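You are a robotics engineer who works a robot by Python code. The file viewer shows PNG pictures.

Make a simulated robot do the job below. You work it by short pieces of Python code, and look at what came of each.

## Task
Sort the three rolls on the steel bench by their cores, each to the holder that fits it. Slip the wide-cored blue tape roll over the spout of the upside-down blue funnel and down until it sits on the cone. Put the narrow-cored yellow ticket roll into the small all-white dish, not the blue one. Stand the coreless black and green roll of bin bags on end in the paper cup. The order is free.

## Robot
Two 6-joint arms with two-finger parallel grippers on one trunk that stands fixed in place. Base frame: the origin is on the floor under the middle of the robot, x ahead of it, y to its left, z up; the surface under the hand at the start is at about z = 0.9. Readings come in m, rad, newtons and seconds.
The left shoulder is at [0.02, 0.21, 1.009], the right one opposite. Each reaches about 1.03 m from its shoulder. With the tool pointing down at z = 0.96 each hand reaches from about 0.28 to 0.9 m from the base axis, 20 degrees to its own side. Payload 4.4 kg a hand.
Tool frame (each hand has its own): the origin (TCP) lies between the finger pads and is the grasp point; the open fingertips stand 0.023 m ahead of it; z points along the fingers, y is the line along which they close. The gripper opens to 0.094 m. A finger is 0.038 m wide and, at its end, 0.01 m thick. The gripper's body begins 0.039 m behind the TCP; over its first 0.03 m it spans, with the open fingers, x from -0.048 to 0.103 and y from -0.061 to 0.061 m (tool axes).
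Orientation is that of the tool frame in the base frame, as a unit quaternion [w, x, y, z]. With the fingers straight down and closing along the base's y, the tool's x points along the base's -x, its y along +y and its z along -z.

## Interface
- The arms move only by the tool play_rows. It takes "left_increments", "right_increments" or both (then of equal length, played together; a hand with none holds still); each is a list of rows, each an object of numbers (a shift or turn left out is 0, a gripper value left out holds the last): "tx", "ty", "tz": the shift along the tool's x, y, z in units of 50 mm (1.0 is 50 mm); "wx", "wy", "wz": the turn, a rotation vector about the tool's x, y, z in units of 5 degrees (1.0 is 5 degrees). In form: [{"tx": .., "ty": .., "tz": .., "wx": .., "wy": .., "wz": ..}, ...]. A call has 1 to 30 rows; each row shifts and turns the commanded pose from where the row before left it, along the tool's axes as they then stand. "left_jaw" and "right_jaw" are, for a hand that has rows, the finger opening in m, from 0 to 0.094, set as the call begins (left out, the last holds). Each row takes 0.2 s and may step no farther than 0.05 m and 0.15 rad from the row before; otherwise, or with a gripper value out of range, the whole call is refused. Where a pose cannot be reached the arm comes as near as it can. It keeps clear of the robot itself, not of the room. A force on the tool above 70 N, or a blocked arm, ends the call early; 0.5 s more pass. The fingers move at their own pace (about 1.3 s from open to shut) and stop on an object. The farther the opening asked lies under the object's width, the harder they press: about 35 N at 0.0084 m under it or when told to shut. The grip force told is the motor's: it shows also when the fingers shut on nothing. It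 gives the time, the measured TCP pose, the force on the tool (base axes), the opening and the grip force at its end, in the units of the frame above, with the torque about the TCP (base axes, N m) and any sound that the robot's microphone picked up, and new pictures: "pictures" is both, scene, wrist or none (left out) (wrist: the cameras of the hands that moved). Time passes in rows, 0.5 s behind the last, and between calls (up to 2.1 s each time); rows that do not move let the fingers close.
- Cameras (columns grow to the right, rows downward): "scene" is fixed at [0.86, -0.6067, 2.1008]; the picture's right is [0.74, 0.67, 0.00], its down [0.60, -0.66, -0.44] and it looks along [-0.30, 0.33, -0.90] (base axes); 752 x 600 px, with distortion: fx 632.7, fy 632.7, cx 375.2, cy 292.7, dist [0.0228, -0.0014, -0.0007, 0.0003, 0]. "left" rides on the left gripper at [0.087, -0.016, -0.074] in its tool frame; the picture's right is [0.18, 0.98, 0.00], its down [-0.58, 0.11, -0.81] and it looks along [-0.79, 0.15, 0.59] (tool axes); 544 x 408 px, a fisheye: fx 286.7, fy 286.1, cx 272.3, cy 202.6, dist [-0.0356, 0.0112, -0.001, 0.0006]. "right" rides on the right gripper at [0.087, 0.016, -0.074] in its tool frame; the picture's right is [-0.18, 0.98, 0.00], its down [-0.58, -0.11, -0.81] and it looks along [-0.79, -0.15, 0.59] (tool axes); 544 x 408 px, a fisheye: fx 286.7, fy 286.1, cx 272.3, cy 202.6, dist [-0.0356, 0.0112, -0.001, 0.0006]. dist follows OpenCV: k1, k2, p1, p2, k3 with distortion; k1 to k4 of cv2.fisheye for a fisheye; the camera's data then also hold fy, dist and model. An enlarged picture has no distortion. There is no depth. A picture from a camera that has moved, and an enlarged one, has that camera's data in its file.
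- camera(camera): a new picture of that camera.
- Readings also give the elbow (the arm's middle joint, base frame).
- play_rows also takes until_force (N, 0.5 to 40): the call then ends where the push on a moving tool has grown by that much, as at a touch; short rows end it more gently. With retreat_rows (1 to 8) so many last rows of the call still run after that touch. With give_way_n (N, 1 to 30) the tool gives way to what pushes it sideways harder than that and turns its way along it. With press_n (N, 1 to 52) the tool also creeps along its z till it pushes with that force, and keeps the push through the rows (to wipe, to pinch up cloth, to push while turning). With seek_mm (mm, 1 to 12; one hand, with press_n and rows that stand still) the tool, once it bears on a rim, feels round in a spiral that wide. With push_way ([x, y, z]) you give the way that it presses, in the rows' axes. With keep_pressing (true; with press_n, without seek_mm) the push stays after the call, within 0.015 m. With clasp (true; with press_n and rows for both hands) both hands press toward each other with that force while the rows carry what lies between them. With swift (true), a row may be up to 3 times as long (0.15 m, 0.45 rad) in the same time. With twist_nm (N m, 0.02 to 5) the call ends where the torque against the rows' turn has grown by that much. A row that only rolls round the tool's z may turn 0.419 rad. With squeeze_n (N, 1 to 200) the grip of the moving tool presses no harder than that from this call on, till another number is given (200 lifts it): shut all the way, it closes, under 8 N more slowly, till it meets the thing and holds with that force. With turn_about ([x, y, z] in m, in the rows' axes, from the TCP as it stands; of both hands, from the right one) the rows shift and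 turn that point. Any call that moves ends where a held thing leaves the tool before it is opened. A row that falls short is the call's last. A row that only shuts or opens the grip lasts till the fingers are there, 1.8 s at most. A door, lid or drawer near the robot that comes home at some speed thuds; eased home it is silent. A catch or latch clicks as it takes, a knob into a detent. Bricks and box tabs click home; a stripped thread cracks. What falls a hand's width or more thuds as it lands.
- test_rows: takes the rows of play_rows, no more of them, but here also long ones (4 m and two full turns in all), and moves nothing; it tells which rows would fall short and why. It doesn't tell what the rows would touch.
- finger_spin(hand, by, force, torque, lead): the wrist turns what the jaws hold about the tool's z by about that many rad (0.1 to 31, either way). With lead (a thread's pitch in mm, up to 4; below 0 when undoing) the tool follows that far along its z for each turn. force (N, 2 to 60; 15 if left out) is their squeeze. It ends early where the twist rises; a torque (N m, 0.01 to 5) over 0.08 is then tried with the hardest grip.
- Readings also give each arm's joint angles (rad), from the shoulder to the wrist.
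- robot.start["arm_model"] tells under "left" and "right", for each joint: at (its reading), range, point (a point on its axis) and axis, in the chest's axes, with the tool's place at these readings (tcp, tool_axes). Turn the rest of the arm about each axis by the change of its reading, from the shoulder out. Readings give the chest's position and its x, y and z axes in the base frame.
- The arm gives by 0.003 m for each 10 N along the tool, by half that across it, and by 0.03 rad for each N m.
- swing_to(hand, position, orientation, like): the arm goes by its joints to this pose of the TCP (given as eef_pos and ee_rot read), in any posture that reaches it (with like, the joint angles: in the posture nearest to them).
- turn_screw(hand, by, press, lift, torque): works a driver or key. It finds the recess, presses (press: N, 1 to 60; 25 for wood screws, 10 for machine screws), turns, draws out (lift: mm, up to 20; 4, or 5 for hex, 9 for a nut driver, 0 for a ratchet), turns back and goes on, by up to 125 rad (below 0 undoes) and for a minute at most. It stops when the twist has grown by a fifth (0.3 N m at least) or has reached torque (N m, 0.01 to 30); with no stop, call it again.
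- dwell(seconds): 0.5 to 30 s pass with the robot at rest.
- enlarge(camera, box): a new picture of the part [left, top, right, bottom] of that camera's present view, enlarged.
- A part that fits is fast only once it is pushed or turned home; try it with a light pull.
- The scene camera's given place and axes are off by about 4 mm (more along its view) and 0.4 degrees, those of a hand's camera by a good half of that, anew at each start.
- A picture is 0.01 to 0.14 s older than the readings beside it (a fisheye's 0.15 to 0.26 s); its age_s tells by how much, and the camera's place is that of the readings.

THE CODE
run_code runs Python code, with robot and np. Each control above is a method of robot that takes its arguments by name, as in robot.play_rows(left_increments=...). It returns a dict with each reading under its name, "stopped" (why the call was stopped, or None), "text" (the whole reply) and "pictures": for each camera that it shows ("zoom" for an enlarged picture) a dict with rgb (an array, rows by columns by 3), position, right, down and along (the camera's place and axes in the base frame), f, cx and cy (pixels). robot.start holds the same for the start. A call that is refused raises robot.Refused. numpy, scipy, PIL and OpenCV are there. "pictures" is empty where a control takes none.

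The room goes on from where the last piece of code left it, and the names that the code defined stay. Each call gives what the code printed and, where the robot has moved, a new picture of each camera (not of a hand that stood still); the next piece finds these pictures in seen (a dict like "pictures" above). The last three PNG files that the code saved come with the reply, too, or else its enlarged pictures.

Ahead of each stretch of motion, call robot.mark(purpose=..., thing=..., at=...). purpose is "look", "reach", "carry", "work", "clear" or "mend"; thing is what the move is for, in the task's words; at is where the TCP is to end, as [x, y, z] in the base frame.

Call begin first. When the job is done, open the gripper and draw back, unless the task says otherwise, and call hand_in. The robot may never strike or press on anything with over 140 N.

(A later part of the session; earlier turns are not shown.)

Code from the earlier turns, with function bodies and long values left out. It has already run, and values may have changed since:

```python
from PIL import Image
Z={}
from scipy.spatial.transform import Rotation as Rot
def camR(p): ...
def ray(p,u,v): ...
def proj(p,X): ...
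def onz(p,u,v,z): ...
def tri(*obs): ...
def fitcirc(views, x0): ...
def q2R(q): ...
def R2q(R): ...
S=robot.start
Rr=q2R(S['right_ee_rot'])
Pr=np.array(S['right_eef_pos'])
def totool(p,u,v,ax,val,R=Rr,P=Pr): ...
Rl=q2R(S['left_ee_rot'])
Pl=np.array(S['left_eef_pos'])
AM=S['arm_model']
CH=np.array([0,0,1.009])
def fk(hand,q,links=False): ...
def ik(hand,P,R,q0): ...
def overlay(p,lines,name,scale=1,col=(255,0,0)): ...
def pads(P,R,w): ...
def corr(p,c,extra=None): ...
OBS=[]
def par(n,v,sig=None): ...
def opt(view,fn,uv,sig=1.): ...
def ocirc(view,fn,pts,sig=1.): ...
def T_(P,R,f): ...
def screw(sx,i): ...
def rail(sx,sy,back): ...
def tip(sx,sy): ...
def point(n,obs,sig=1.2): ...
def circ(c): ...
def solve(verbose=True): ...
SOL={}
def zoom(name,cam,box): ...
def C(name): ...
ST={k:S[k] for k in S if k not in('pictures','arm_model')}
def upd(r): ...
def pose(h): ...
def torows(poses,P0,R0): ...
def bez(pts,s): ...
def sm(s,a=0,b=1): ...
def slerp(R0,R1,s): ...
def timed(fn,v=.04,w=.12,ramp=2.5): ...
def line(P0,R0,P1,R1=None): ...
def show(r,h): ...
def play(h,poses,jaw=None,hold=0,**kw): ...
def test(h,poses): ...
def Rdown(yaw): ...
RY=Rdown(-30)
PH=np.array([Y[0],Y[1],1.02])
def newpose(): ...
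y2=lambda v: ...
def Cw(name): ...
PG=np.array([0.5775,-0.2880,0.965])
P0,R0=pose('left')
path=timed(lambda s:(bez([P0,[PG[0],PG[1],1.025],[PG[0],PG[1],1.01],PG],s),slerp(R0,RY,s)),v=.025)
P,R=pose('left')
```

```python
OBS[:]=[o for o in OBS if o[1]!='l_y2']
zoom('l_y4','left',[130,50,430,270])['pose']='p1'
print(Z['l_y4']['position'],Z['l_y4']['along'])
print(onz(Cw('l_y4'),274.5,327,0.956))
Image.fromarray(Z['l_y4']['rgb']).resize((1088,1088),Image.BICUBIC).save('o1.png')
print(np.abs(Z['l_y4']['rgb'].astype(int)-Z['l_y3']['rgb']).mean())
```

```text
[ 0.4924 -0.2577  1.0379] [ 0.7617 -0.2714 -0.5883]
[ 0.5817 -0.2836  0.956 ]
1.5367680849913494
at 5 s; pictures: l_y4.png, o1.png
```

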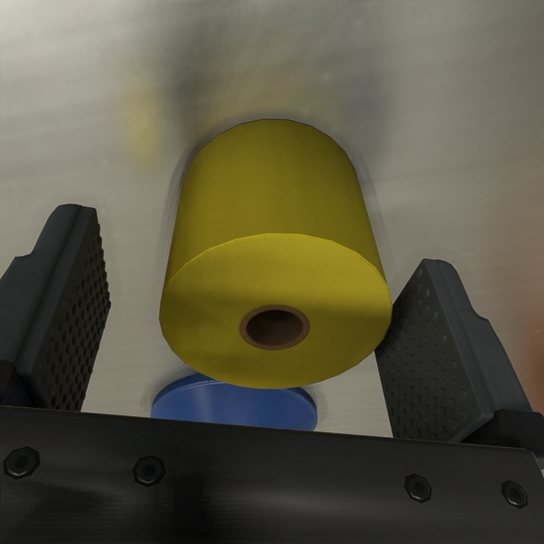

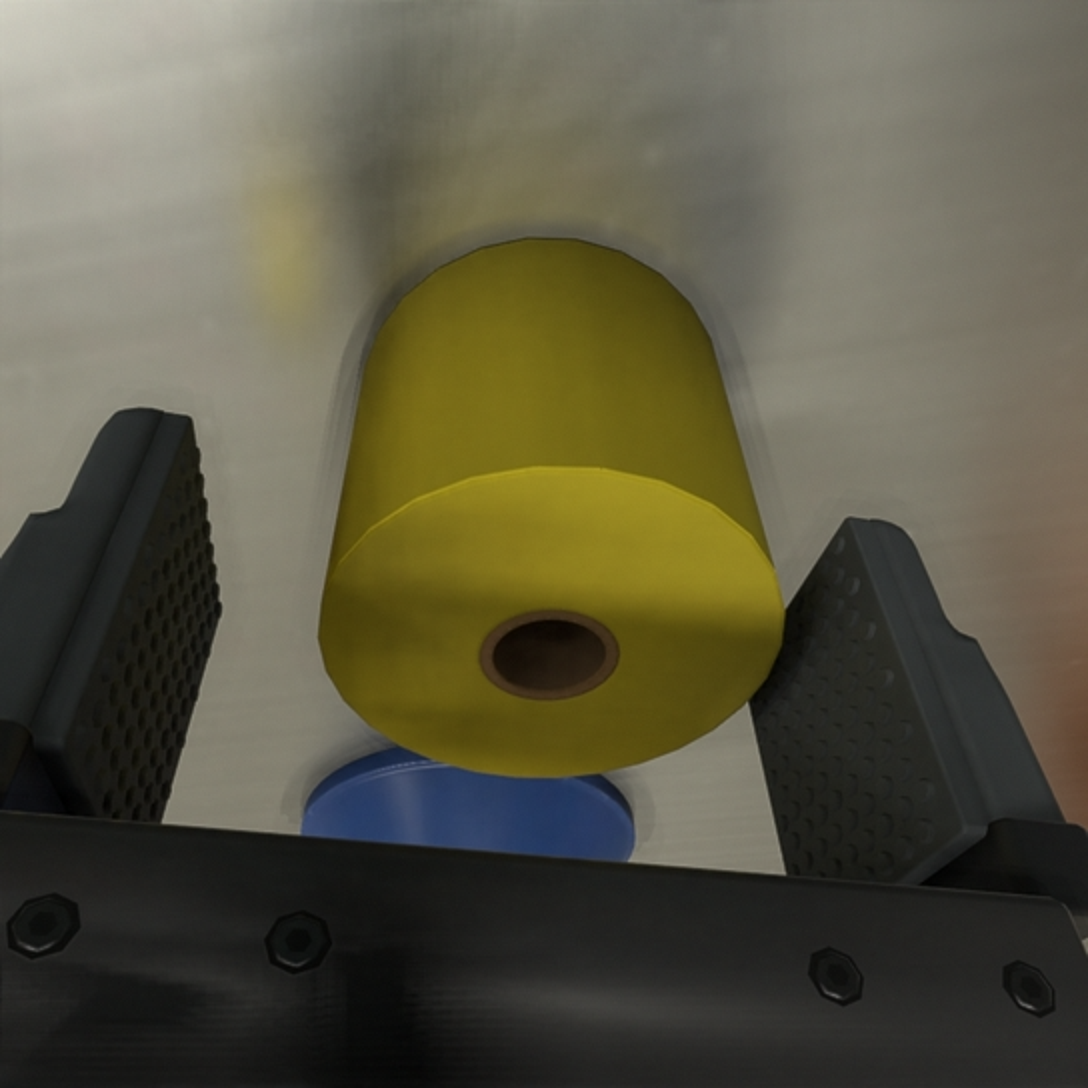

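```python
opt('l_y4',lambda v:y2(v)[:3],(274.5,327),1.2)
ocirc('l_y4',y2,[(159.5,315),(190,260),(278,233),(360,257),(392,308),(350,370),(275,388),(195,370)],1.5)
ocirc('l_y4',lambda v:np.r_[v['yel2'],v['zb'],v['yel'][3]],[(200,150),(272,119),(335,140)],1.5)
SOL['p1']=np.zeros(6)
solve()
P,R=pose('left')
tgt=onz(Cw('l_y4'),274.5,327,SOL['yel'][2]); print(tgt, R.T@(tgt-P))
```

```text
scene [-0.0013  0.0003  0.0072 -0.0074 -0.0021 -0.0106] +- [1.6 2.1 1.2 2.  1.6 1.3]
left [-0.0005 -0.0026  0.0028  0.0016 -0.0007  0.0019] +- [0.3 0.5 0.6 2.  1.5 1.6]
right [ 0.0018  0.0047  0.0062  0.0016  0.005  -0.0027] +- [0.3 0.5 0.6 2.  1.7 1.6]
g [ 0.0253  0.0216  0.0394 -0.0478  0.047  -0.0578  0.0247] +- [0.6 0.2 0.3 0.5 0.4 0.5 0.7]
zb [0.8993] +- [1.3]
tip [0.0179 0.0231] +- [0.5 0.7]
yel [ 0.5281 -0.3234  0.9563  0.0338] +- [0.7 0.6 0.8 0.2]
spout [ 0.7293 -0.3587  1.0232] +- [0.8 0.7 2.2]
b1 [ 0.4963 -0.5459  0.921 ] +- [0.9 0.8 1.6]
b2 [ 0.5147 -0.4973  0.9223] +- [0.8 0.7 1.5]
b3 [ 0.6925 -0.5644  0.9235] +- [1.  0.8 1.7]
b4 [ 0.6742 -0.6121  0.9209] +- [1.  0.8 2. ]
corner [ 0.3824 -0.6806] +- [1.3 1.3]
cu1 [ 0.8003 -0.1203  1.098 ] +- [3.  1.2 2.4]
cu2 [ 0.8808 -0.1363  1.096 ] +- [3.8 1.4 2.6]
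cup [ 0.4691 -0.6512  1.0128  0.0449] +- [0.8 0.8 1.5 0.3]
dish [0.6048 0.1088 0.944  0.0452] +- [0.8 1.1 1.8 0.3]
tape [ 1.0086 -0.1938  0.9237  0.0561  0.0412] +- [1.1 1.  1.8 0.3 0.3]
fun [0.0037 0.0578] +- [2.  0.5]
dishin [0.0401 0.9073 0.0383 0.0426] +- [0.3 2.3 0.5 0.6]
cupin [0.9023 0.0296] +- [2.9 0.6]
p1 [-0.0003  0.0001 -0.0002 -0.0001 -0.0009 -0.0004] +- [0.4 0.4 0.5 1.9 2.  2. ]
yel2 [ 0.5821 -0.2843] +- [0.7 0.5]
[ 0.5814 -0.2836  0.9563] [-0.0023  0.0067  0.0076]
at 5 s; pictures: none, as the robot has not moved
```

```python
Rm=q2R([-0.003, 0.257, 0.966, 0.0]); Pm=np.array([0.5306, -0.324, 1.0212])
CMD={'left':(PH+RY@Rm.T@(PG-Pm),RY@Rm.T@RY),'right':(Pr.copy(),Rr.copy())}
print(CMD['left'][0],R2q(CMD['left'][1]))
def play(h,poses,jaw=None,hold=0,**kw):
    rows=torows(poses,*CMD[h])+[{'tx':0.}]*hold
    a={h+'_increments':rows}
    if jaw is not None: a[h+'_jaw']=jaw
    r=upd(robot.play_rows(**a,**kw)); show(r,h)
    if r['stopped']: CMD[h]=pose(h)
    elif poses: CMD[h]=poses[-1]
    P,R=pose(h); print('err',P-CMD[h][0],Rot.from_matrix(R@CMD[h][1].T).as_rotvec())
    return r
def test(h,poses,frm=None):
    r=robot.test_rows(**{h+'_increments':torows(poses,*CMD[h])}); print(len(poses),r['text'])
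PG=np.array([0.5815,-0.2838,0.9655])
robot.mark(purpose='reach',thing='yellow ticket roll',at=PG.tolist())
r=play('left',[(PG,RY)],jaw=0.0,hold=4,squeeze_n=25)
```

```text
[ 0.5753 -0.2879  0.964 ] [0.003001179695476052, 0.2605338811702087, 0.9654600404381443, 0.0]
{'stopped': None, 't': 5.9, 'left_eef_pos': [0.5825, -0.2855, 0.9669], 'left_ee_rot': [0.0, 0.257, 0.966, 0.002], 'left_ft_force': [0.8, 0.4, 2.4], 'left_mean force': [-0.23, -0.25, 1.15], 'left_torque': [-0.07, -0.12, 0.0], 'left_grip_width': 0.0672, 'left_grip_force': 22.8, 'left_joint angles': [-0.829, 1.136, 0.0, 1.164, -0.265, 1.121, 0.454], 'left_elbow': [0.3197, -0.0398, 1.2691], "left joints allow a turn about the tool's z of": [3.316, -2.443]}
["left joints allow a turn about the tool's z of: [3.316, -2.443]"]
err [ 0.001  -0.0017  0.0014] [ 0.0039 -0.001   0.0036]
at 6 s; pictures: scene, left
```

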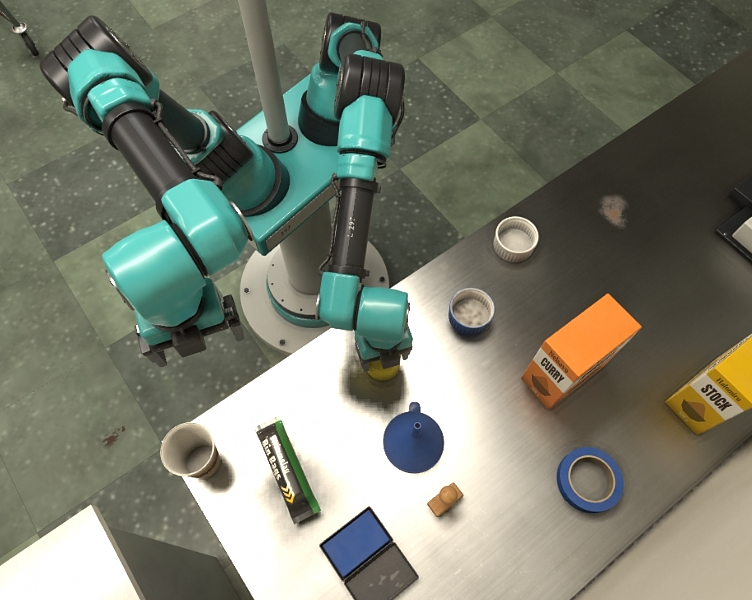

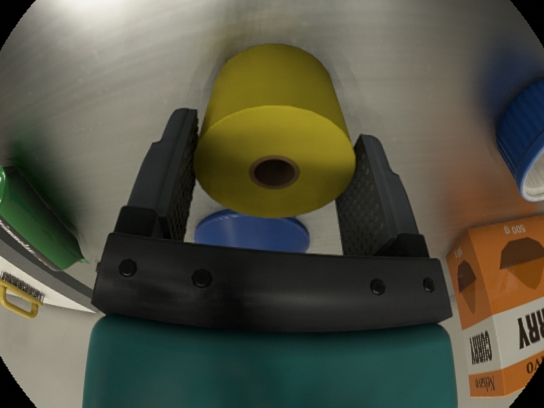

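```python
D=SOL['dish']; RD=Rdown(-10)
P0,R0=CMD['left']; PH=np.array([D[0],D[1],1.028])
path=timed(lambda s:(bez([P0,P0+[0,0,.14],PH+[0,0,.07],PH],s),slerp(R0,RD,sm(s,.15,.9))),v=.04,ramp=3)
robot.mark(purpose='carry',thing='yellow ticket roll',at=[float(D[0]),float(D[1]),0.973])
r=play('left',path)
```

```text
{'stopped': None, 't': 9.3, 'left_eef_pos': [0.6056, 0.1078, 1.03], 'left_ee_rot': [0.0, 0.089, 0.996, 0.003], 'left_ft_force': [0.2, 0.0, -1.1], 'left_torque': [0.03, 0.03, 0.01], 'left_grip_width': 0.0672, 'left_grip_force': 23.3, 'left_joint angles': [-0.38, 0.592, 0.0, 1.77, -0.407, 0.958, 0.469], 'left_elbow': [0.2928, 0.2332, 1.3878], "left joints allow a turn about the tool's z of": [3.491, -2.443]}
["left joints allow a turn about the tool's z of: [3.491, -2.443]"]
err [ 0.0008 -0.001   0.002 ] [ 0.006  -0.0005 -0.0037]
at 9 s; pictures: scene, left
```

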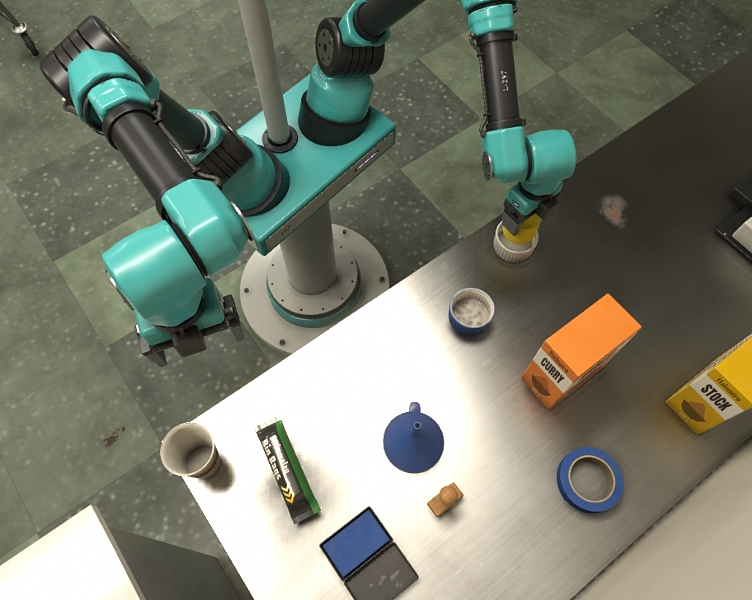

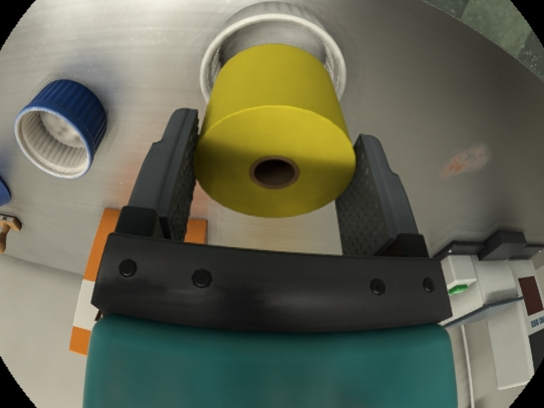

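```python
zoom('l_d3','left',[140,0,410,230]); zoom('s_d3','scene',[465,180,575,270])
P,R=pose('left')
roll=np.r_[P[:2],P[2]-.0105,.0338]; rb=roll-[0,0,.057,0]
overlay(Cw('l_d3'),[circ(SOL['dish']),circ(np.r_[SOL['dish'][:3],.04]),circ(roll),circ(rb)],'o1.png',2)
overlay(C('s_d3'),[circ(SOL['dish']),circ(roll),circ(rb)],'o2.png',1)
```

```text
at 9 s; pictures: s_d3.png, o1.png, o2.png
```

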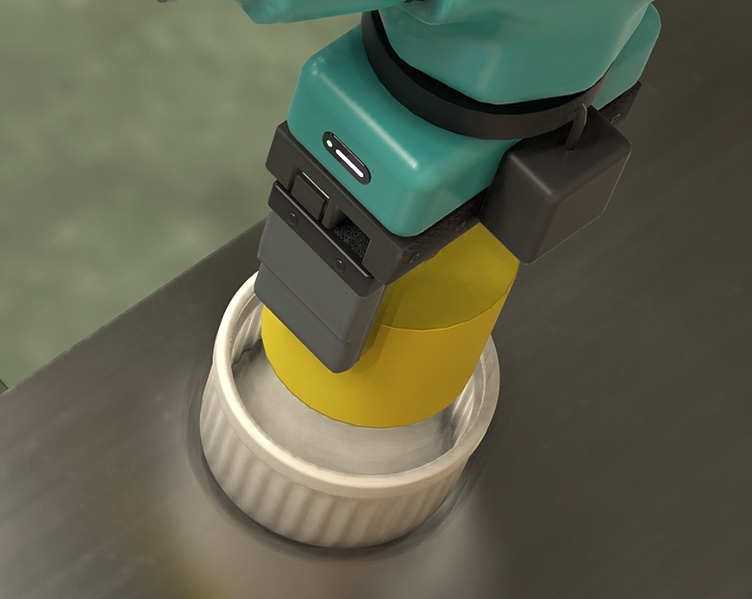

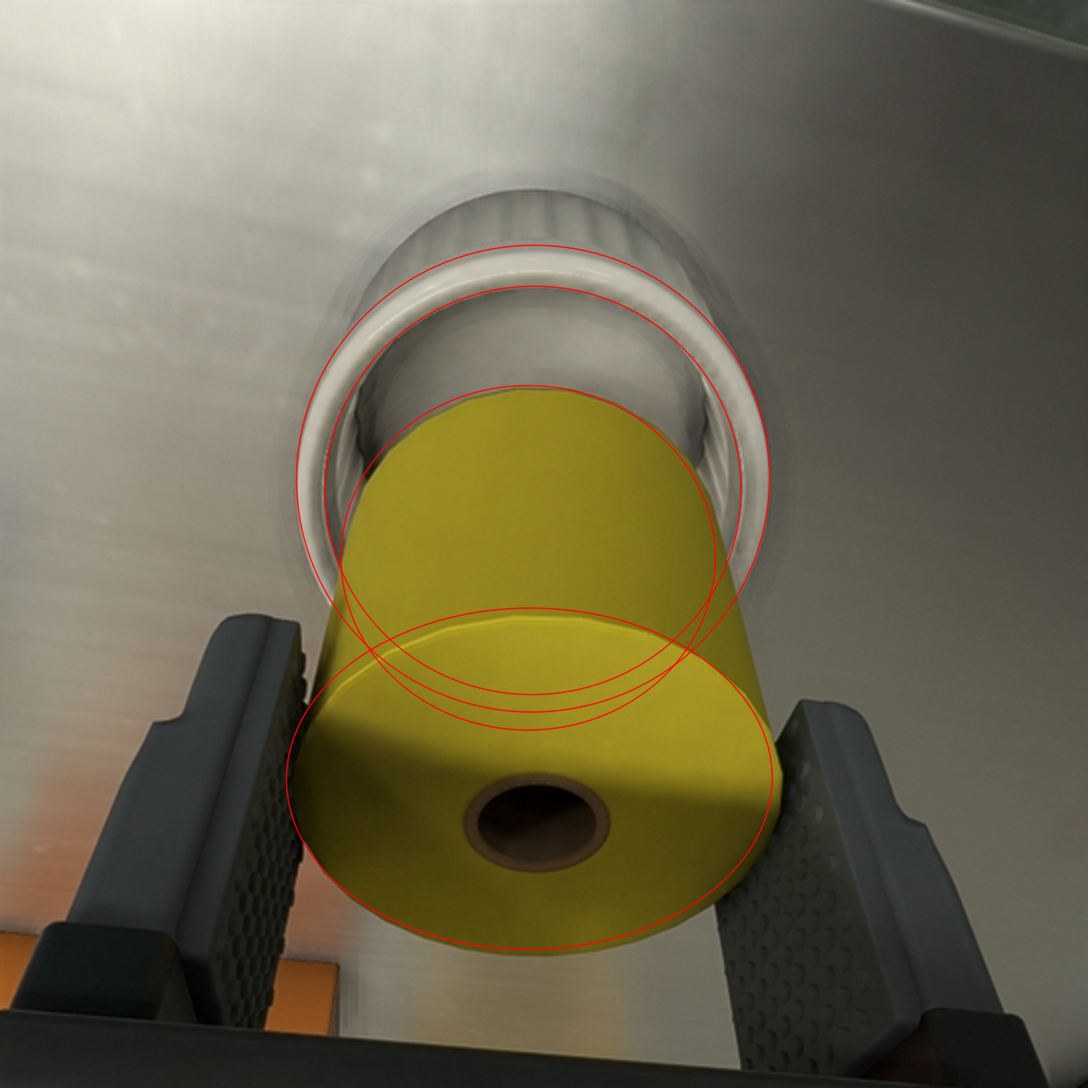

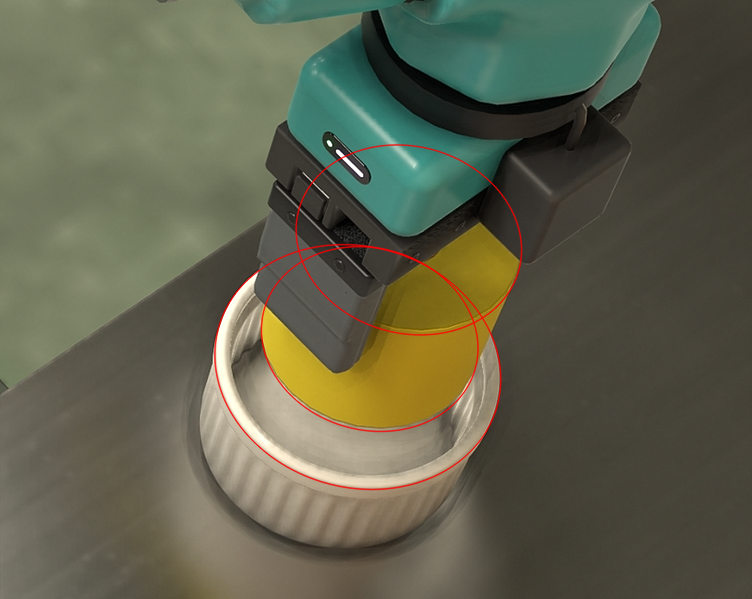

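```python
P0,R0=CMD['left']
path=[(P0+[-.0005,.0003,-dz],R0) for dz in (.012,.026,.04,.05,.055,.058,.061)]
r=play('left',path,until_force=3.5)
```

```text
{'stopped': "stopped in row 7 (left hand): the force on the tool changed by as much as was asked; the commanded pose now lies on the row's line, as far along as the tool got", 't': 12.3, 'left_eef_pos': [0.6056, 0.1089, 0.9742], 'left_ee_rot': [0.0, 0.089, 0.996, 0.003], 'left_ft_force': [-0.1, 0.9, 1.8], 'left_torque': [-0.06, -0.04, 0.01], 'left_grip_width': 0.0672, 'left_grip_force': 23.0, 'left_joint angles': [-0.349, 0.649, 0.0, 1.833, -0.456, 0.838, 0.51], 'left_elbow': [0.3132, 0.2296, 1.3709], "left joints allow a turn about the tool's z of": [3.491, -2.443]}
["left joints allow a turn about the tool's z of: [3.491, -2.443]", "stopped in row 7 (left hand): the force on the tool changed by as much as was asked; the commanded pose now lies on the row's line, as far along as the tool got"]
err [0. 0. 0.] [0. 0. 0.]
at 12 s; pictures: scene, left
```

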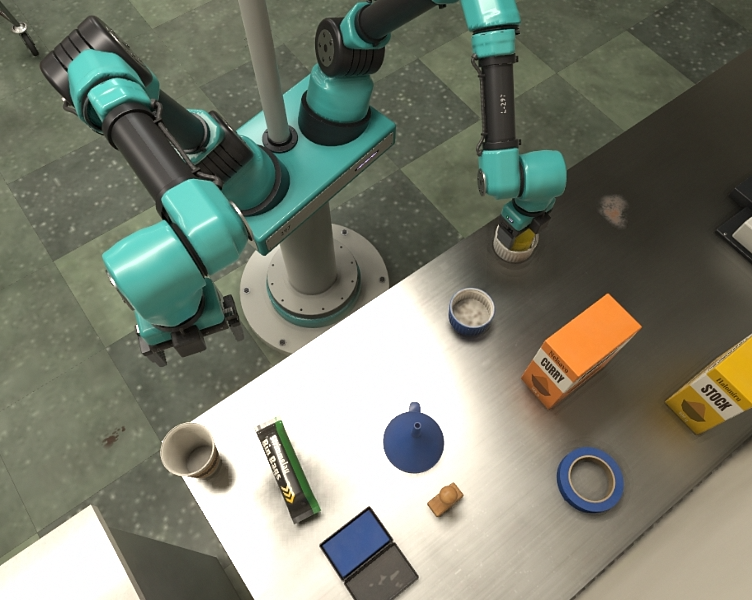

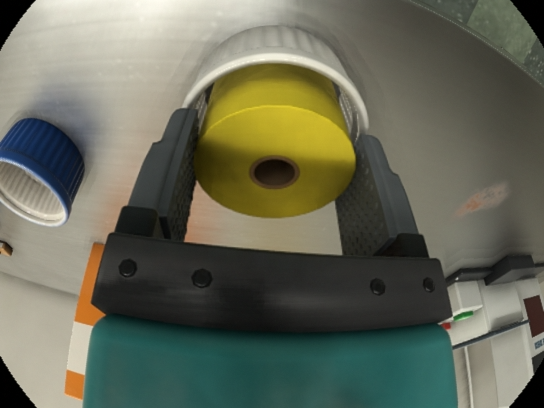

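```python
P0,R0=CMD['left']; PE=np.array([0.54,0.17,1.13])
path=[(P0,R0)]*3+timed(lambda s:(bez([P0,P0+[0,0,.1],PE],s),R0),v=.04)
robot.mark(purpose='clear',thing='yellow ticket roll',at=PE.tolist())
r=play('left',path,jaw=0.09)
```

```text
{'stopped': None, 't': 15.4, 'left_eef_pos': [0.5398, 0.1725, 1.1305], 'left_ee_rot': [0.0, 0.088, 0.996, -0.002], 'left_ft_force': [1.2, -0.3, 0.4], 'left_torque': [-0.03, -0.01, 0.0], 'left_grip_width': 0.0902, 'left_grip_force': 0.1, 'left_joint angles': [-0.382, 0.335, 0.0, 1.852, -0.358, 1.117, 0.391], 'left_elbow': [0.1986, 0.2896, 1.4365], "left joints allow a turn about the tool's z of": [3.316, -2.618]}
["left joints allow a turn about the tool's z of: [3.316, -2.618]"]
err [-0.0002  0.0025  0.0005] [-0.01    0.0009  0.002 ]
at 15 s; pictures: scene, left
```

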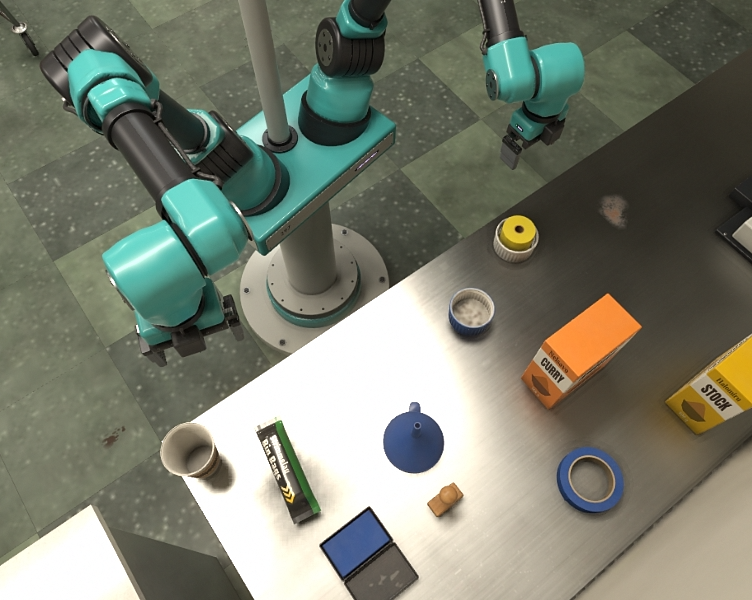

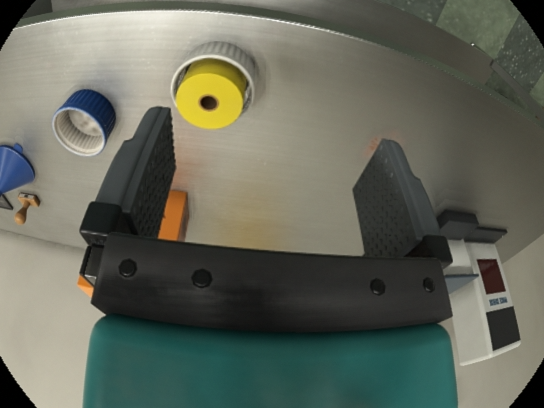

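```python
zoom('s_d4','scene',[465,190,575,280])
zoom('s_bag','scene',[225,405,355,535])
zoom('r_bag','right',[262,0,345,100])
```

```text
at 15 s; pictures: s_d4.png, s_bag.png, r_bag.png
```

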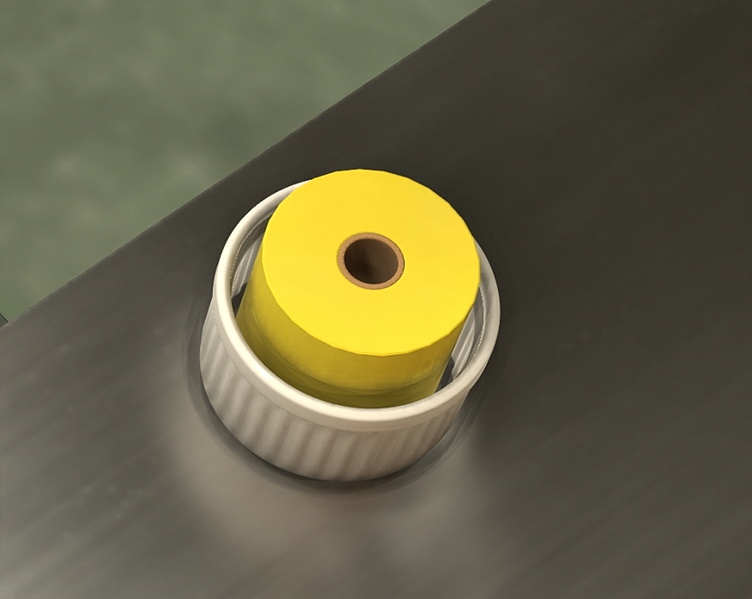

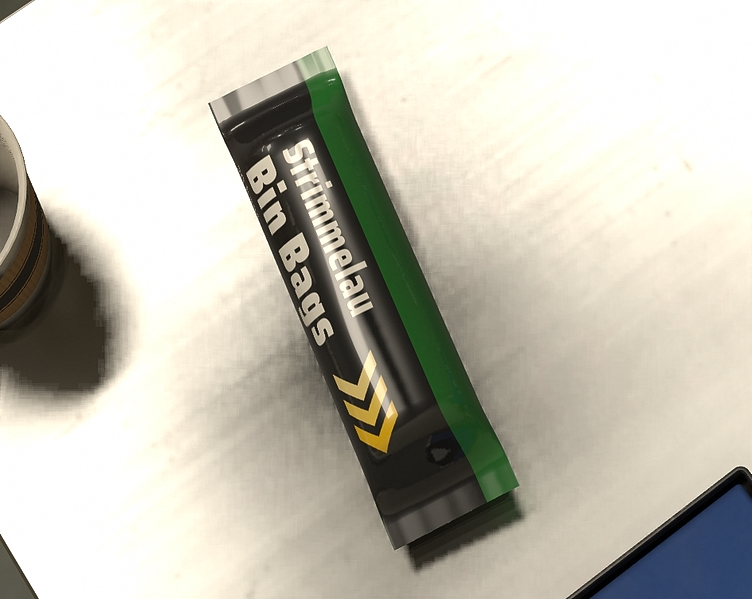

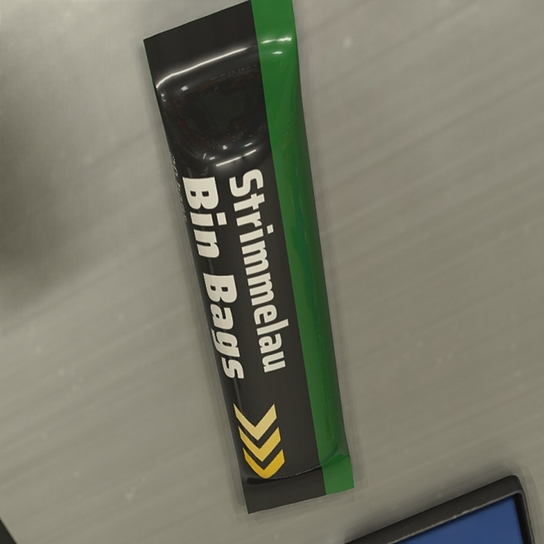

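```python
def Rtilt(head,th,camtop):
    # fingers lean th deg from straight down toward heading head; camtop: camera on the upper side
    h=np.radians(head); t=np.radians(th); u=np.array([np.cos(h),np.sin(h),0]); k=np.array([0,0,1.])
    z=u*np.sin(t)-k*np.cos(t); x=u*np.cos(t)+k*np.sin(t)
    if not camtop: x=-x
    return np.stack([x,np.cross(z,x),z],1)
TP=SOL['tape']; rm=0.0465
def tapepose(head,side,th,c=None,low=0.904):
    c=TP[:2] if c is None else c
    h=np.radians(head); t=np.radians(th); u=np.array([np.cos(h),np.sin(h),0]); n=np.array([-u[1],u[0],0])*side
    R=Rtilt(head,th,True)
    corner=np.r_[c,low]+n*rm
    return corner-R@np.array([-.019,0,.023]),R
seeds=[np.array([0,1.3,0,.5,a,b,c]) for a in (-2,-.7,.7,2) for b in (-.6,.6) for c in (-2.5,2.5)]
def allik(h,P,R,seeds=seeds):
    out=[]
    for s in seeds:
        q,e=ik(h,P,R,s)
        if not any(np.abs(q-o[0]).max()<.05 for o in out): out.append((q,e))
    return sorted(out,key=lambda a:a[1])
for side in (-1,1):
  for off in (10,20,30):
    for th in (50,55,60,65):
        head=-side*(-off)   # side -1: right wall, heading to the right
        P,R=tapepose(head,side,th)
        W=P-R[:,2]*.177
        print(side,head,th,P,'wrist',W,round(np.linalg.norm(W-[.02,-.2096,1.009]),4))
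```

```text
-1 -10 50 [ 0.9952 -0.2387  0.9333] wrist [ 0.8617 -0.2151  1.0471] 0.8425
-1 -10 55 [ 0.9927 -0.2382  0.9328] wrist [ 0.8499 -0.2131  1.0343] 0.8303
-1 -10 60 [ 0.9902 -0.2378  0.932 ] wrist [ 0.8393 -0.2112  1.0205] 0.8194
-1 -10 65 [ 0.9879 -0.2374  0.9309] wrist [ 0.8299 -0.2095  1.0057] 0.8099
-1 -20 50 [ 0.9876 -0.2357  0.9333] wrist [ 0.8602 -0.1893  1.0471] 0.8413
-1 -20 55 [ 0.9852 -0.2348  0.9328] wrist [ 0.849  -0.1852  1.0343] 0.8297
-1 -20 60 [ 0.9829 -0.234   0.932 ] wrist [ 0.8388 -0.1815  1.0205] 0.8194
-1 -20 65 [ 0.9806 -0.2331  0.9309] wrist [ 0.8299 -0.1783  1.0057] 0.8105
-1 -30 50 [ 0.9807 -0.2314  0.9333] wrist [ 0.8632 -0.1636  1.0471] 0.8453
-1 -30 55 [ 0.9785 -0.2301  0.9328] wrist [ 0.8529 -0.1576  1.0343] 0.8349
-1 -30 60 [ 0.9763 -0.2289  0.932 ] wrist [ 0.8436 -0.1522  1.0205] 0.8256
-1 -30 65 [ 0.9742 -0.2277  0.9309] wrist [ 0.8353 -0.1475  1.0057] 0.8177
1 10 50 [ 0.9952 -0.149   0.9333] wrist [ 0.8617 -0.1725  1.0471] 0.8433
1 10 55 [ 0.9927 -0.1494  0.9328] wrist [ 0.8499 -0.1746  1.0343] 0.831
1 10 60 [ 0.9902 -0.1498  0.932 ] wrist [ 0.8393 -0.1765  1.0205] 0.82
1 10 65 [ 0.9879 -0.1503  0.9309] wrist [ 0.8299 -0.1781  1.0057] 0.8105
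1 20 50 [ 0.9876 -0.152   0.9333] wrist [ 0.8602 -0.1983  1.0471] 0.8411
1 20 55 [ 0.9852 -0.1528  0.9328] wrist [ 0.849  -0.2024  1.0343] 0.8294
1 20 60 [ 0.9829 -0.1537  0.932 ] wrist [ 0.8388 -0.2061  1.0205] 0.8189
1 20 65 [ 0.9806 -0.1545  0.9309] wrist [ 0.8299 -0.2094  1.0057] 0.8099
1 30 50 [ 0.9807 -0.1563  0.9333] wrist [ 0.8632 -0.224   1.0471] 0.8442
1 30 55 [ 0.9785 -0.1575  0.9328] wrist [ 0.8529 -0.23    1.0343] 0.8335
1 30 60 [ 0.9763 -0.1588  0.932 ] wrist [ 0.8436 -0.2354  1.0205] 0.824
1 30 65 [ 0.9742 -0.16    0.9309] wrist [ 0.8353 -0.2402  1.0057] 0.8159
at 15 s; pictures: none, as the robot has not moved
```

```python
def frames(hand,q):
    m=AM[hand]; R=np.eye(3); t=np.zeros(3); pts=[]; axs=[]
    for i in range(7):
        a=np.array(m['axis'][i]); pt=np.array(m['point'][i])
        pts.append(R@pt+t+CH); axs.append(R@a)
        if np.linalg.norm(a)<.5: continue
        Ri=Rot.from_rotvec(a/np.linalg.norm(a)*(q[i]-m['at'][i])).as_matrix()
        t=t+R@(pt-Ri@pt); R=R@Ri
    return pts,axs,R@np.array(m['tcp'])+t+CH,R@np.array(m['tool_axes']).T
def cyl(a,b,r,n=5,m=16):
    d=(b-a)/np.linalg.norm(b-a); u=np.cross(d,[.3,.2,1]); u/=np.linalg.norm(u); v=np.cross(d,u)
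    t=np.linspace(0,2*np.pi,m+1)
    return [a+(b-a)*s+r*(np.outer(np.cos(t),u)+np.outer(np.sin(t),v)) for s in np.linspace(0,1,n)]
def boxl(P,R,x,y,z):
    return [np.array([[x[0],y[0],c],[x[1],y[0],c],[x[1],y[1],c],[x[0],y[1],c],[x[0],y[0],c]])@R.T+P for c in np.linspace(z[0],z[1],3)]
def body(hand,q,w=.04):
    pts,ax,P,R=frames(hand,q); W=pts[5]; E=pts[3]; F=pts[4]
    d=(W-F)@ax[4]; Wf=F+ax[4]*d; o=(Wf-W)/np.linalg.norm(Wf-W)
    B={}
    B['upper']=cyl(pts[1],E,.052,8)
    B['elbow']=cyl(E-ax[3]*.055,E+ax[3]*.055,.062,3)
    B['fore1']=cyl(F-ax[4]*.08,F+ax[4]*.03,.048,4)
    B['fore2']=cyl(F+ax[4]*.03,Wf-ax[4]*.07,.036,6)
    B['fore3']=cyl(Wf-ax[4]*.08,Wf,.04,3)
    B['house']=cyl(W+o*.108,W-o*.043,.046,6)
    B['wrist']=cyl(W,W+R[:,2]*.085,.042,4)
    B['grip']=boxl(P,R,(-.028,.028),(-.048,.048),(-.092,-.039))
    B['gbox']=boxl(P,R,(-.048,-.025),(-.016,.016),(-.076,-.039))
    B['cam']=boxl(P,R,(.06,.103),(-.035,.035),(-.1,-.05))
    B['f1']=boxl(P,R,(-.019,.019),(w/2,w/2+.012),(-.04,.023)); B['f2']=boxl(P,R,(-.019,.019),(-w/2-.012,-w/2),(-.04,.023))
    return B
zoom('s_armL','scene',[420,0,620,180]); zoom('s_armR','scene',[20,20,330,380])
overlay(C('s_armL'),sum(body('left',ST['left_joint angles'],.09).values(),[]),'o1.png')
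overlay(C('s_armR'),sum(body('right',ST['right_joint angles'],.094).values(),[]),'o2.png')
for head,th in [(0,57),(-8,56),(-15,55)]:
    P,R=tapepose(head,-1,th)
    print(head,th)
    for q,e in allik('right',P,R)[:6]:
        if e<.004:
            pts,ax,_,_=frames('right',q); print('  ',q,round(e,4),'elbow',pts[3],'Wf',pts[4]+ax[4]*((pts[5]-pts[4])@ax[4]))
```

```text
0 57
   [ 0.0129  1.2329  0.      0.8557 -1.4117  0.179  -2.0364] 0.0 elbow [ 0.4747 -0.255   1.1163] Wf [ 0.8169 -0.2086  0.976 ]
   [ 0.1079  1.303   0.      0.4739  2.8576 -0.3466 -0.0856] 0.0 elbow [ 0.4791 -0.2852  1.071 ] Wf [ 0.8479 -0.3106  1.0238]
-8 56
   [ 0.003   1.2242  0.      0.8903 -1.6026  0.3022 -1.7623] 0.0 elbow [ 0.4737 -0.2522  1.1215] Wf [ 0.812  -0.1995  0.9741]
   [ 0.0696  1.2977  0.      0.4422  2.5192 -0.4284  0.3185] 0.0 elbow [ 0.4802 -0.2695  1.0794] Wf [ 0.8514 -0.2863  1.0499]
-15 55
   [-0.0208  1.2311  0.      0.8857 -1.5909  0.4248 -1.6919] 0.0 elbow [ 0.4744 -0.2409  1.1223] Wf [ 0.8123 -0.1805  0.9769]
   [ 0.0363  1.3081  0.      0.4026  2.3318 -0.5311  0.5613] 0.0 elbow [ 0.4819 -0.2534  1.0801] Wf [ 0.8542 -0.2624  1.0651]
at 15 s; pictures: s_armR.png, o1.png, o2.png
```

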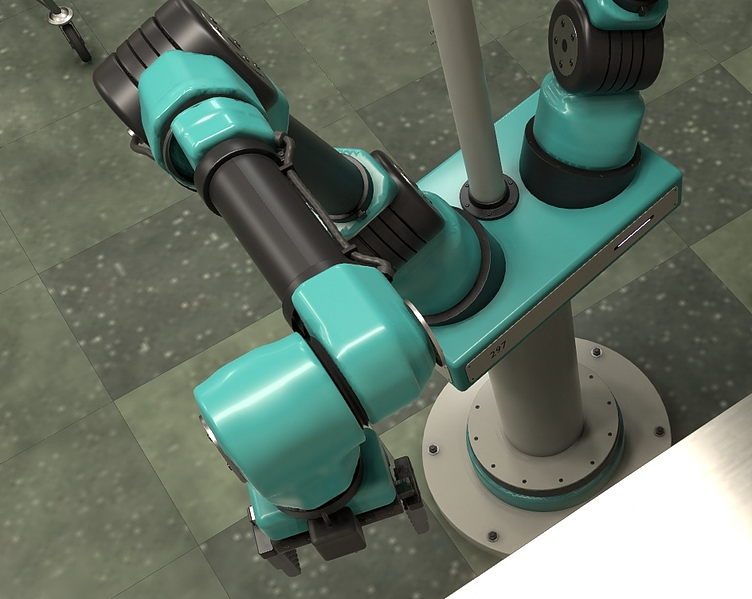

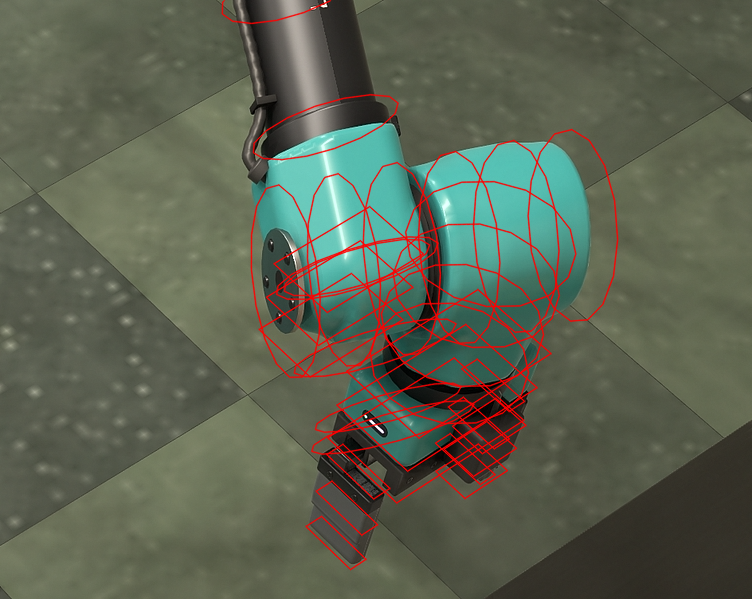

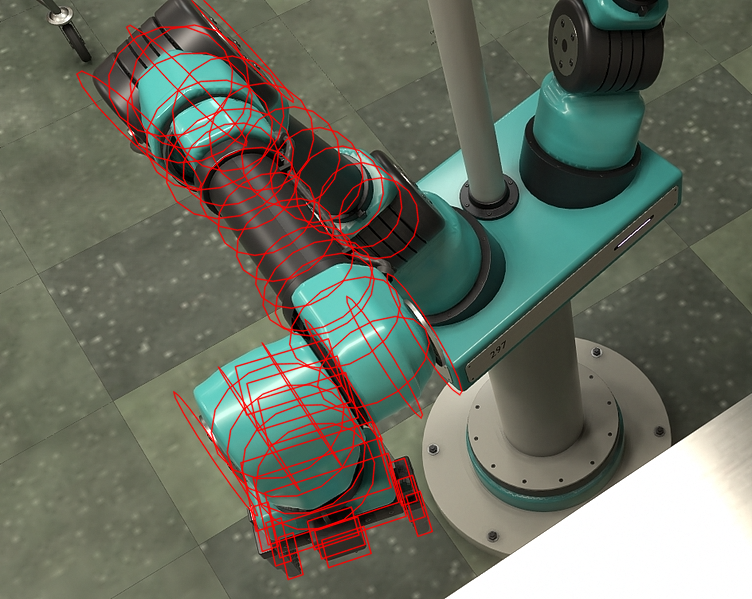

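```python
A=(SOL['b1']+SOL['b2'])/2; Bq=(SOL['b3']+SOL['b4'])/2; A[2]=Bq[2]=.922
av=(Bq-A)/np.linalg.norm(Bq-A); hb=np.degrees(np.arctan2(av[1],av[0])); print(A,Bq,hb,np.linalg.norm(Bq-A))
RB=Rtilt(hb+180,28,True); PB=A+av*.149+[0,0,.011]
Lt=RB.T@(A-PB); print('lower end in tool',Lt)
def track(h,poses,q):
    qs=[]
    for P,R in poses:
        q,e=ik(h,P,R,q); qs.append(np.r_[q,e])
    return np.array(qs)
CU=SOL['cup']
def carry(hc,lean=8):
    Lh=np.r_[CU[:2],1.04]
    def f(s):
        k=sm(s,.05,.95)
        R=Rtilt(hb+(hc-hb)*sm(s,0,.8),-28+(90-lean)*k,False)
        return bez([A,A+[0,0,.15],Lh+[0,0,.04],Lh],s)-R@Lt,R
    return f
qg,e=ik('right',PB,RB,S['right_joint angles']); print(qg,e)
for hc in (-20,-5,10):
    f=carry(hc); ps=[f(s) for s in np.linspace(0,1,13)]
    ps+=[(ps[-1][0]-[0,0,d],ps[-1][1]) for d in (.045,.09,.135)]
    print(hc); print(track('right',ps,qg)[::1,[0,1,3,4,5,6,7]].round(2))
```

```text
[ 0.5055 -0.5216  0.922 ] [ 0.6834 -0.5882  0.922 ] -20.530327042695717 0.18994603510879682
lower end in tool [ 0.1264 -0.      0.0797]
[ 0.3666  0.9501  0.      0.8624 -0.3033  1.7061  0.0894] 1.5069403717668826e-10
-20
[[ 0.37  0.95  0.86 -0.3   1.71  0.09  0.  ]
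 [ 0.35  0.92  0.83 -0.3   1.76  0.08  0.  ]
 [ 0.35  0.86  0.84 -0.31  1.75  0.07  0.  ]
 [ 0.34  0.77  0.91 -0.32  1.67  0.07  0.  ]
 [ 0.34  0.65  1.01 -0.33  1.52  0.07  0.  ]
 [ 0.34  0.52  1.15 -0.34  1.33  0.07  0.  ]
 [ 0.35  0.38  1.31 -0.35  1.11  0.06  0.  ]
 [ 0.38  0.25  1.47 -0.36  0.88  0.06  0.  ]
 [ 0.41  0.15  1.62 -0.36  0.64  0.04  0.  ]
 [ 0.46  0.07  1.74 -0.33  0.43 -0.01  0.  ]
 [ 0.5   0.03  1.81 -0.25  0.28 -0.11  0.  ]
 [ 0.52  0.01  1.84 -0.11  0.2  -0.26  0.  ]
 [ 0.54  0.02  1.84 -0.04  0.18 -0.32  0.  ]
 [ 0.57  0.07  1.86  0.18  0.12 -0.57  0.  ]
 [ 0.63  0.13  1.83  0.68  0.12 -1.09  0.  ]
 [ 0.73  0.19  1.81  1.23  0.17 -1.68  0.  ]]
-5
[[ 0.37  0.95  0.86 -0.3   1.71  0.09  0.  ]
 [ 0.35  0.92  0.83 -0.31  1.76  0.08  0.  ]
 [ 0.34  0.86  0.85 -0.32  1.74  0.06  0.  ]
 [ 0.32  0.76  0.93 -0.33  1.65  0.03  0.  ]
 [ 0.31  0.64  1.04 -0.34  1.51 -0.    0.  ]
 [ 0.32  0.51  1.18 -0.34  1.32 -0.04  0.  ]
 [ 0.33  0.38  1.32 -0.32  1.11 -0.11  0.  ]
 [ 0.37  0.26  1.45 -0.25  0.9  -0.21  0.  ]
 [ 0.42  0.16  1.55 -0.12  0.72 -0.37  0.  ]
 [ 0.49  0.09  1.61  0.1   0.59 -0.6   0.  ]
 [ 0.56  0.06  1.64  0.35  0.53 -0.86  0.  ]
 [ 0.62  0.05  1.65  0.52  0.51 -1.04  0.  ]
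 [ 0.63  0.06  1.65  0.57  0.51 -1.1   0.  ]
 [ 0.68  0.1   1.7   0.72  0.46 -1.28  0.  ]
 [ 0.72  0.15  1.73  0.9   0.44 -1.48  0.  ]
 [ 0.77  0.21  1.75  1.08  0.43 -1.7   0.  ]]
10
[[ 0.37  0.95  0.86 -0.3   1.71  0.09  0.  ]
 [ 0.35  0.92  0.84 -0.31  1.76  0.07  0.  ]
 [ 0.33  0.86  0.87 -0.33  1.74  0.04  0.  ]
 [ 0.31  0.76  0.95 -0.35  1.64 -0.01  0.  ]
 [ 0.29  0.64  1.07 -0.35  1.49 -0.07  0.  ]
 [ 0.29  0.5   1.21 -0.34  1.31 -0.15  0.  ]
 [ 0.31  0.37  1.34 -0.28  1.12 -0.28  0.  ]
 [ 0.36  0.26  1.43 -0.15  0.95 -0.46  0.  ]
 [ 0.44  0.17  1.49  0.07  0.84 -0.71  0.  ]
 [ 0.54  0.13  1.51  0.33  0.79 -0.99  0.  ]
 [ 0.63  0.11  1.52  0.54  0.79 -1.2   0.  ]
 [ 0.69  0.1   1.53  0.67  0.8  -1.33  0.  ]
 [ 0.7   0.11  1.54  0.7   0.8  -1.37  0.  ]
 [ 0.74  0.15  1.59  0.79  0.75 -1.49  0.  ]
 [ 0.77  0.2   1.64  0.88  0.71 -1.63  0.  ]
 [ 0.8   0.25  1.67  0.97  0.69 -1.77  0.  ]]
at 15 s; pictures: none, as the robot has not moved
```

```python
P0,R0=CMD['right']; PH=PB+[0,0,.07]
path=timed(lambda s:(bez([P0,[PH[0]-.03,PH[1],1.22],PH+[0,0,.08],PH],s),slerp(R0,RB,sm(s,0,.9))),v=.04,ramp=3)
test('right',path)
robot.mark(purpose='reach',thing='roll of bin bags',at=PB.tolist())
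r=play('right',path,jaw=0.082)
```

```text
13 every row is in reach
{'stopped': None, 't': 18.5, 'right_eef_pos': [0.6441, -0.5741, 1.0022], 'right_ee_rot': [-0.238, 0.173, 0.955, 0.044], 'right_ft_force': [0.5, -0.2, 0.3], 'right_torque': [0.0, 0.01, -0.02], 'right_grip_width': 0.0821, 'right_grip_force': 0.1, 'right_joint angles': [0.337, 0.906, 0.0, 0.78, -0.3, 1.836, 0.08], 'right_elbow': [0.3927, -0.4222, 1.2035], "right joints allow a turn about the tool's z of": [2.793, -2.967]}
["right joints allow a turn about the tool's z of: [2.793, -2.967]"]
err [-0.0009 -0.0002 -0.0008] [ 0.0016 -0.0005 -0.0005]
at 19 s; pictures: scene, right
```

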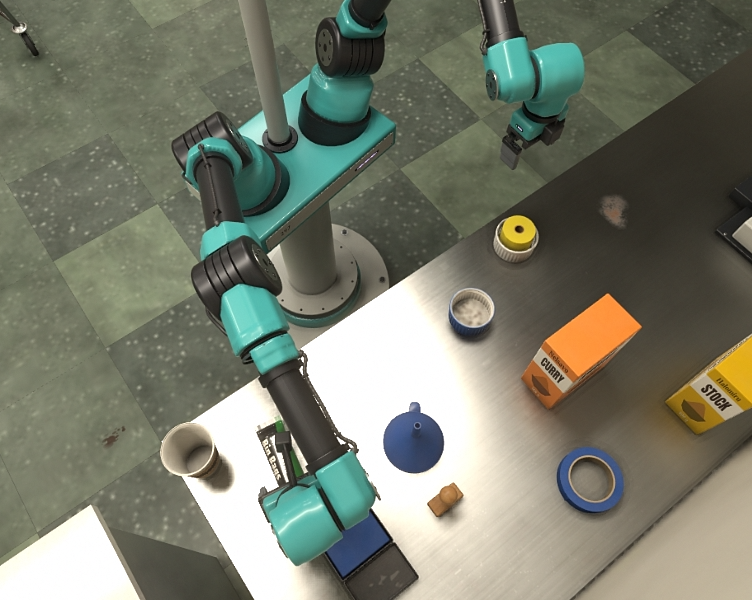

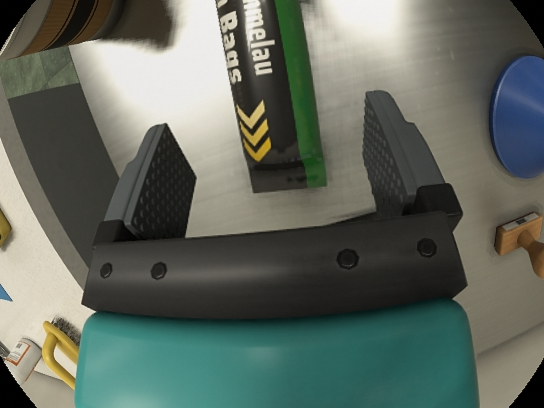

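```python
pz=newpose()
zoom('r_b2','right',[140,0,400,260])['pose']=pz; zoom('s_b2','scene',[145,400,345,560])
quad=np.array([SOL[k] for k in ('b1','b2','b3','b4','b1')])
overlay(Cw('r_b2'),[quad,np.array([A,Bq])],'o1.png',2)
overlay(C('s_b2'),[quad,circ(SOL['cup'])],'o2.png',1)
```

```text
at 19 s; pictures: s_b2.png, o1.png, o2.png
```

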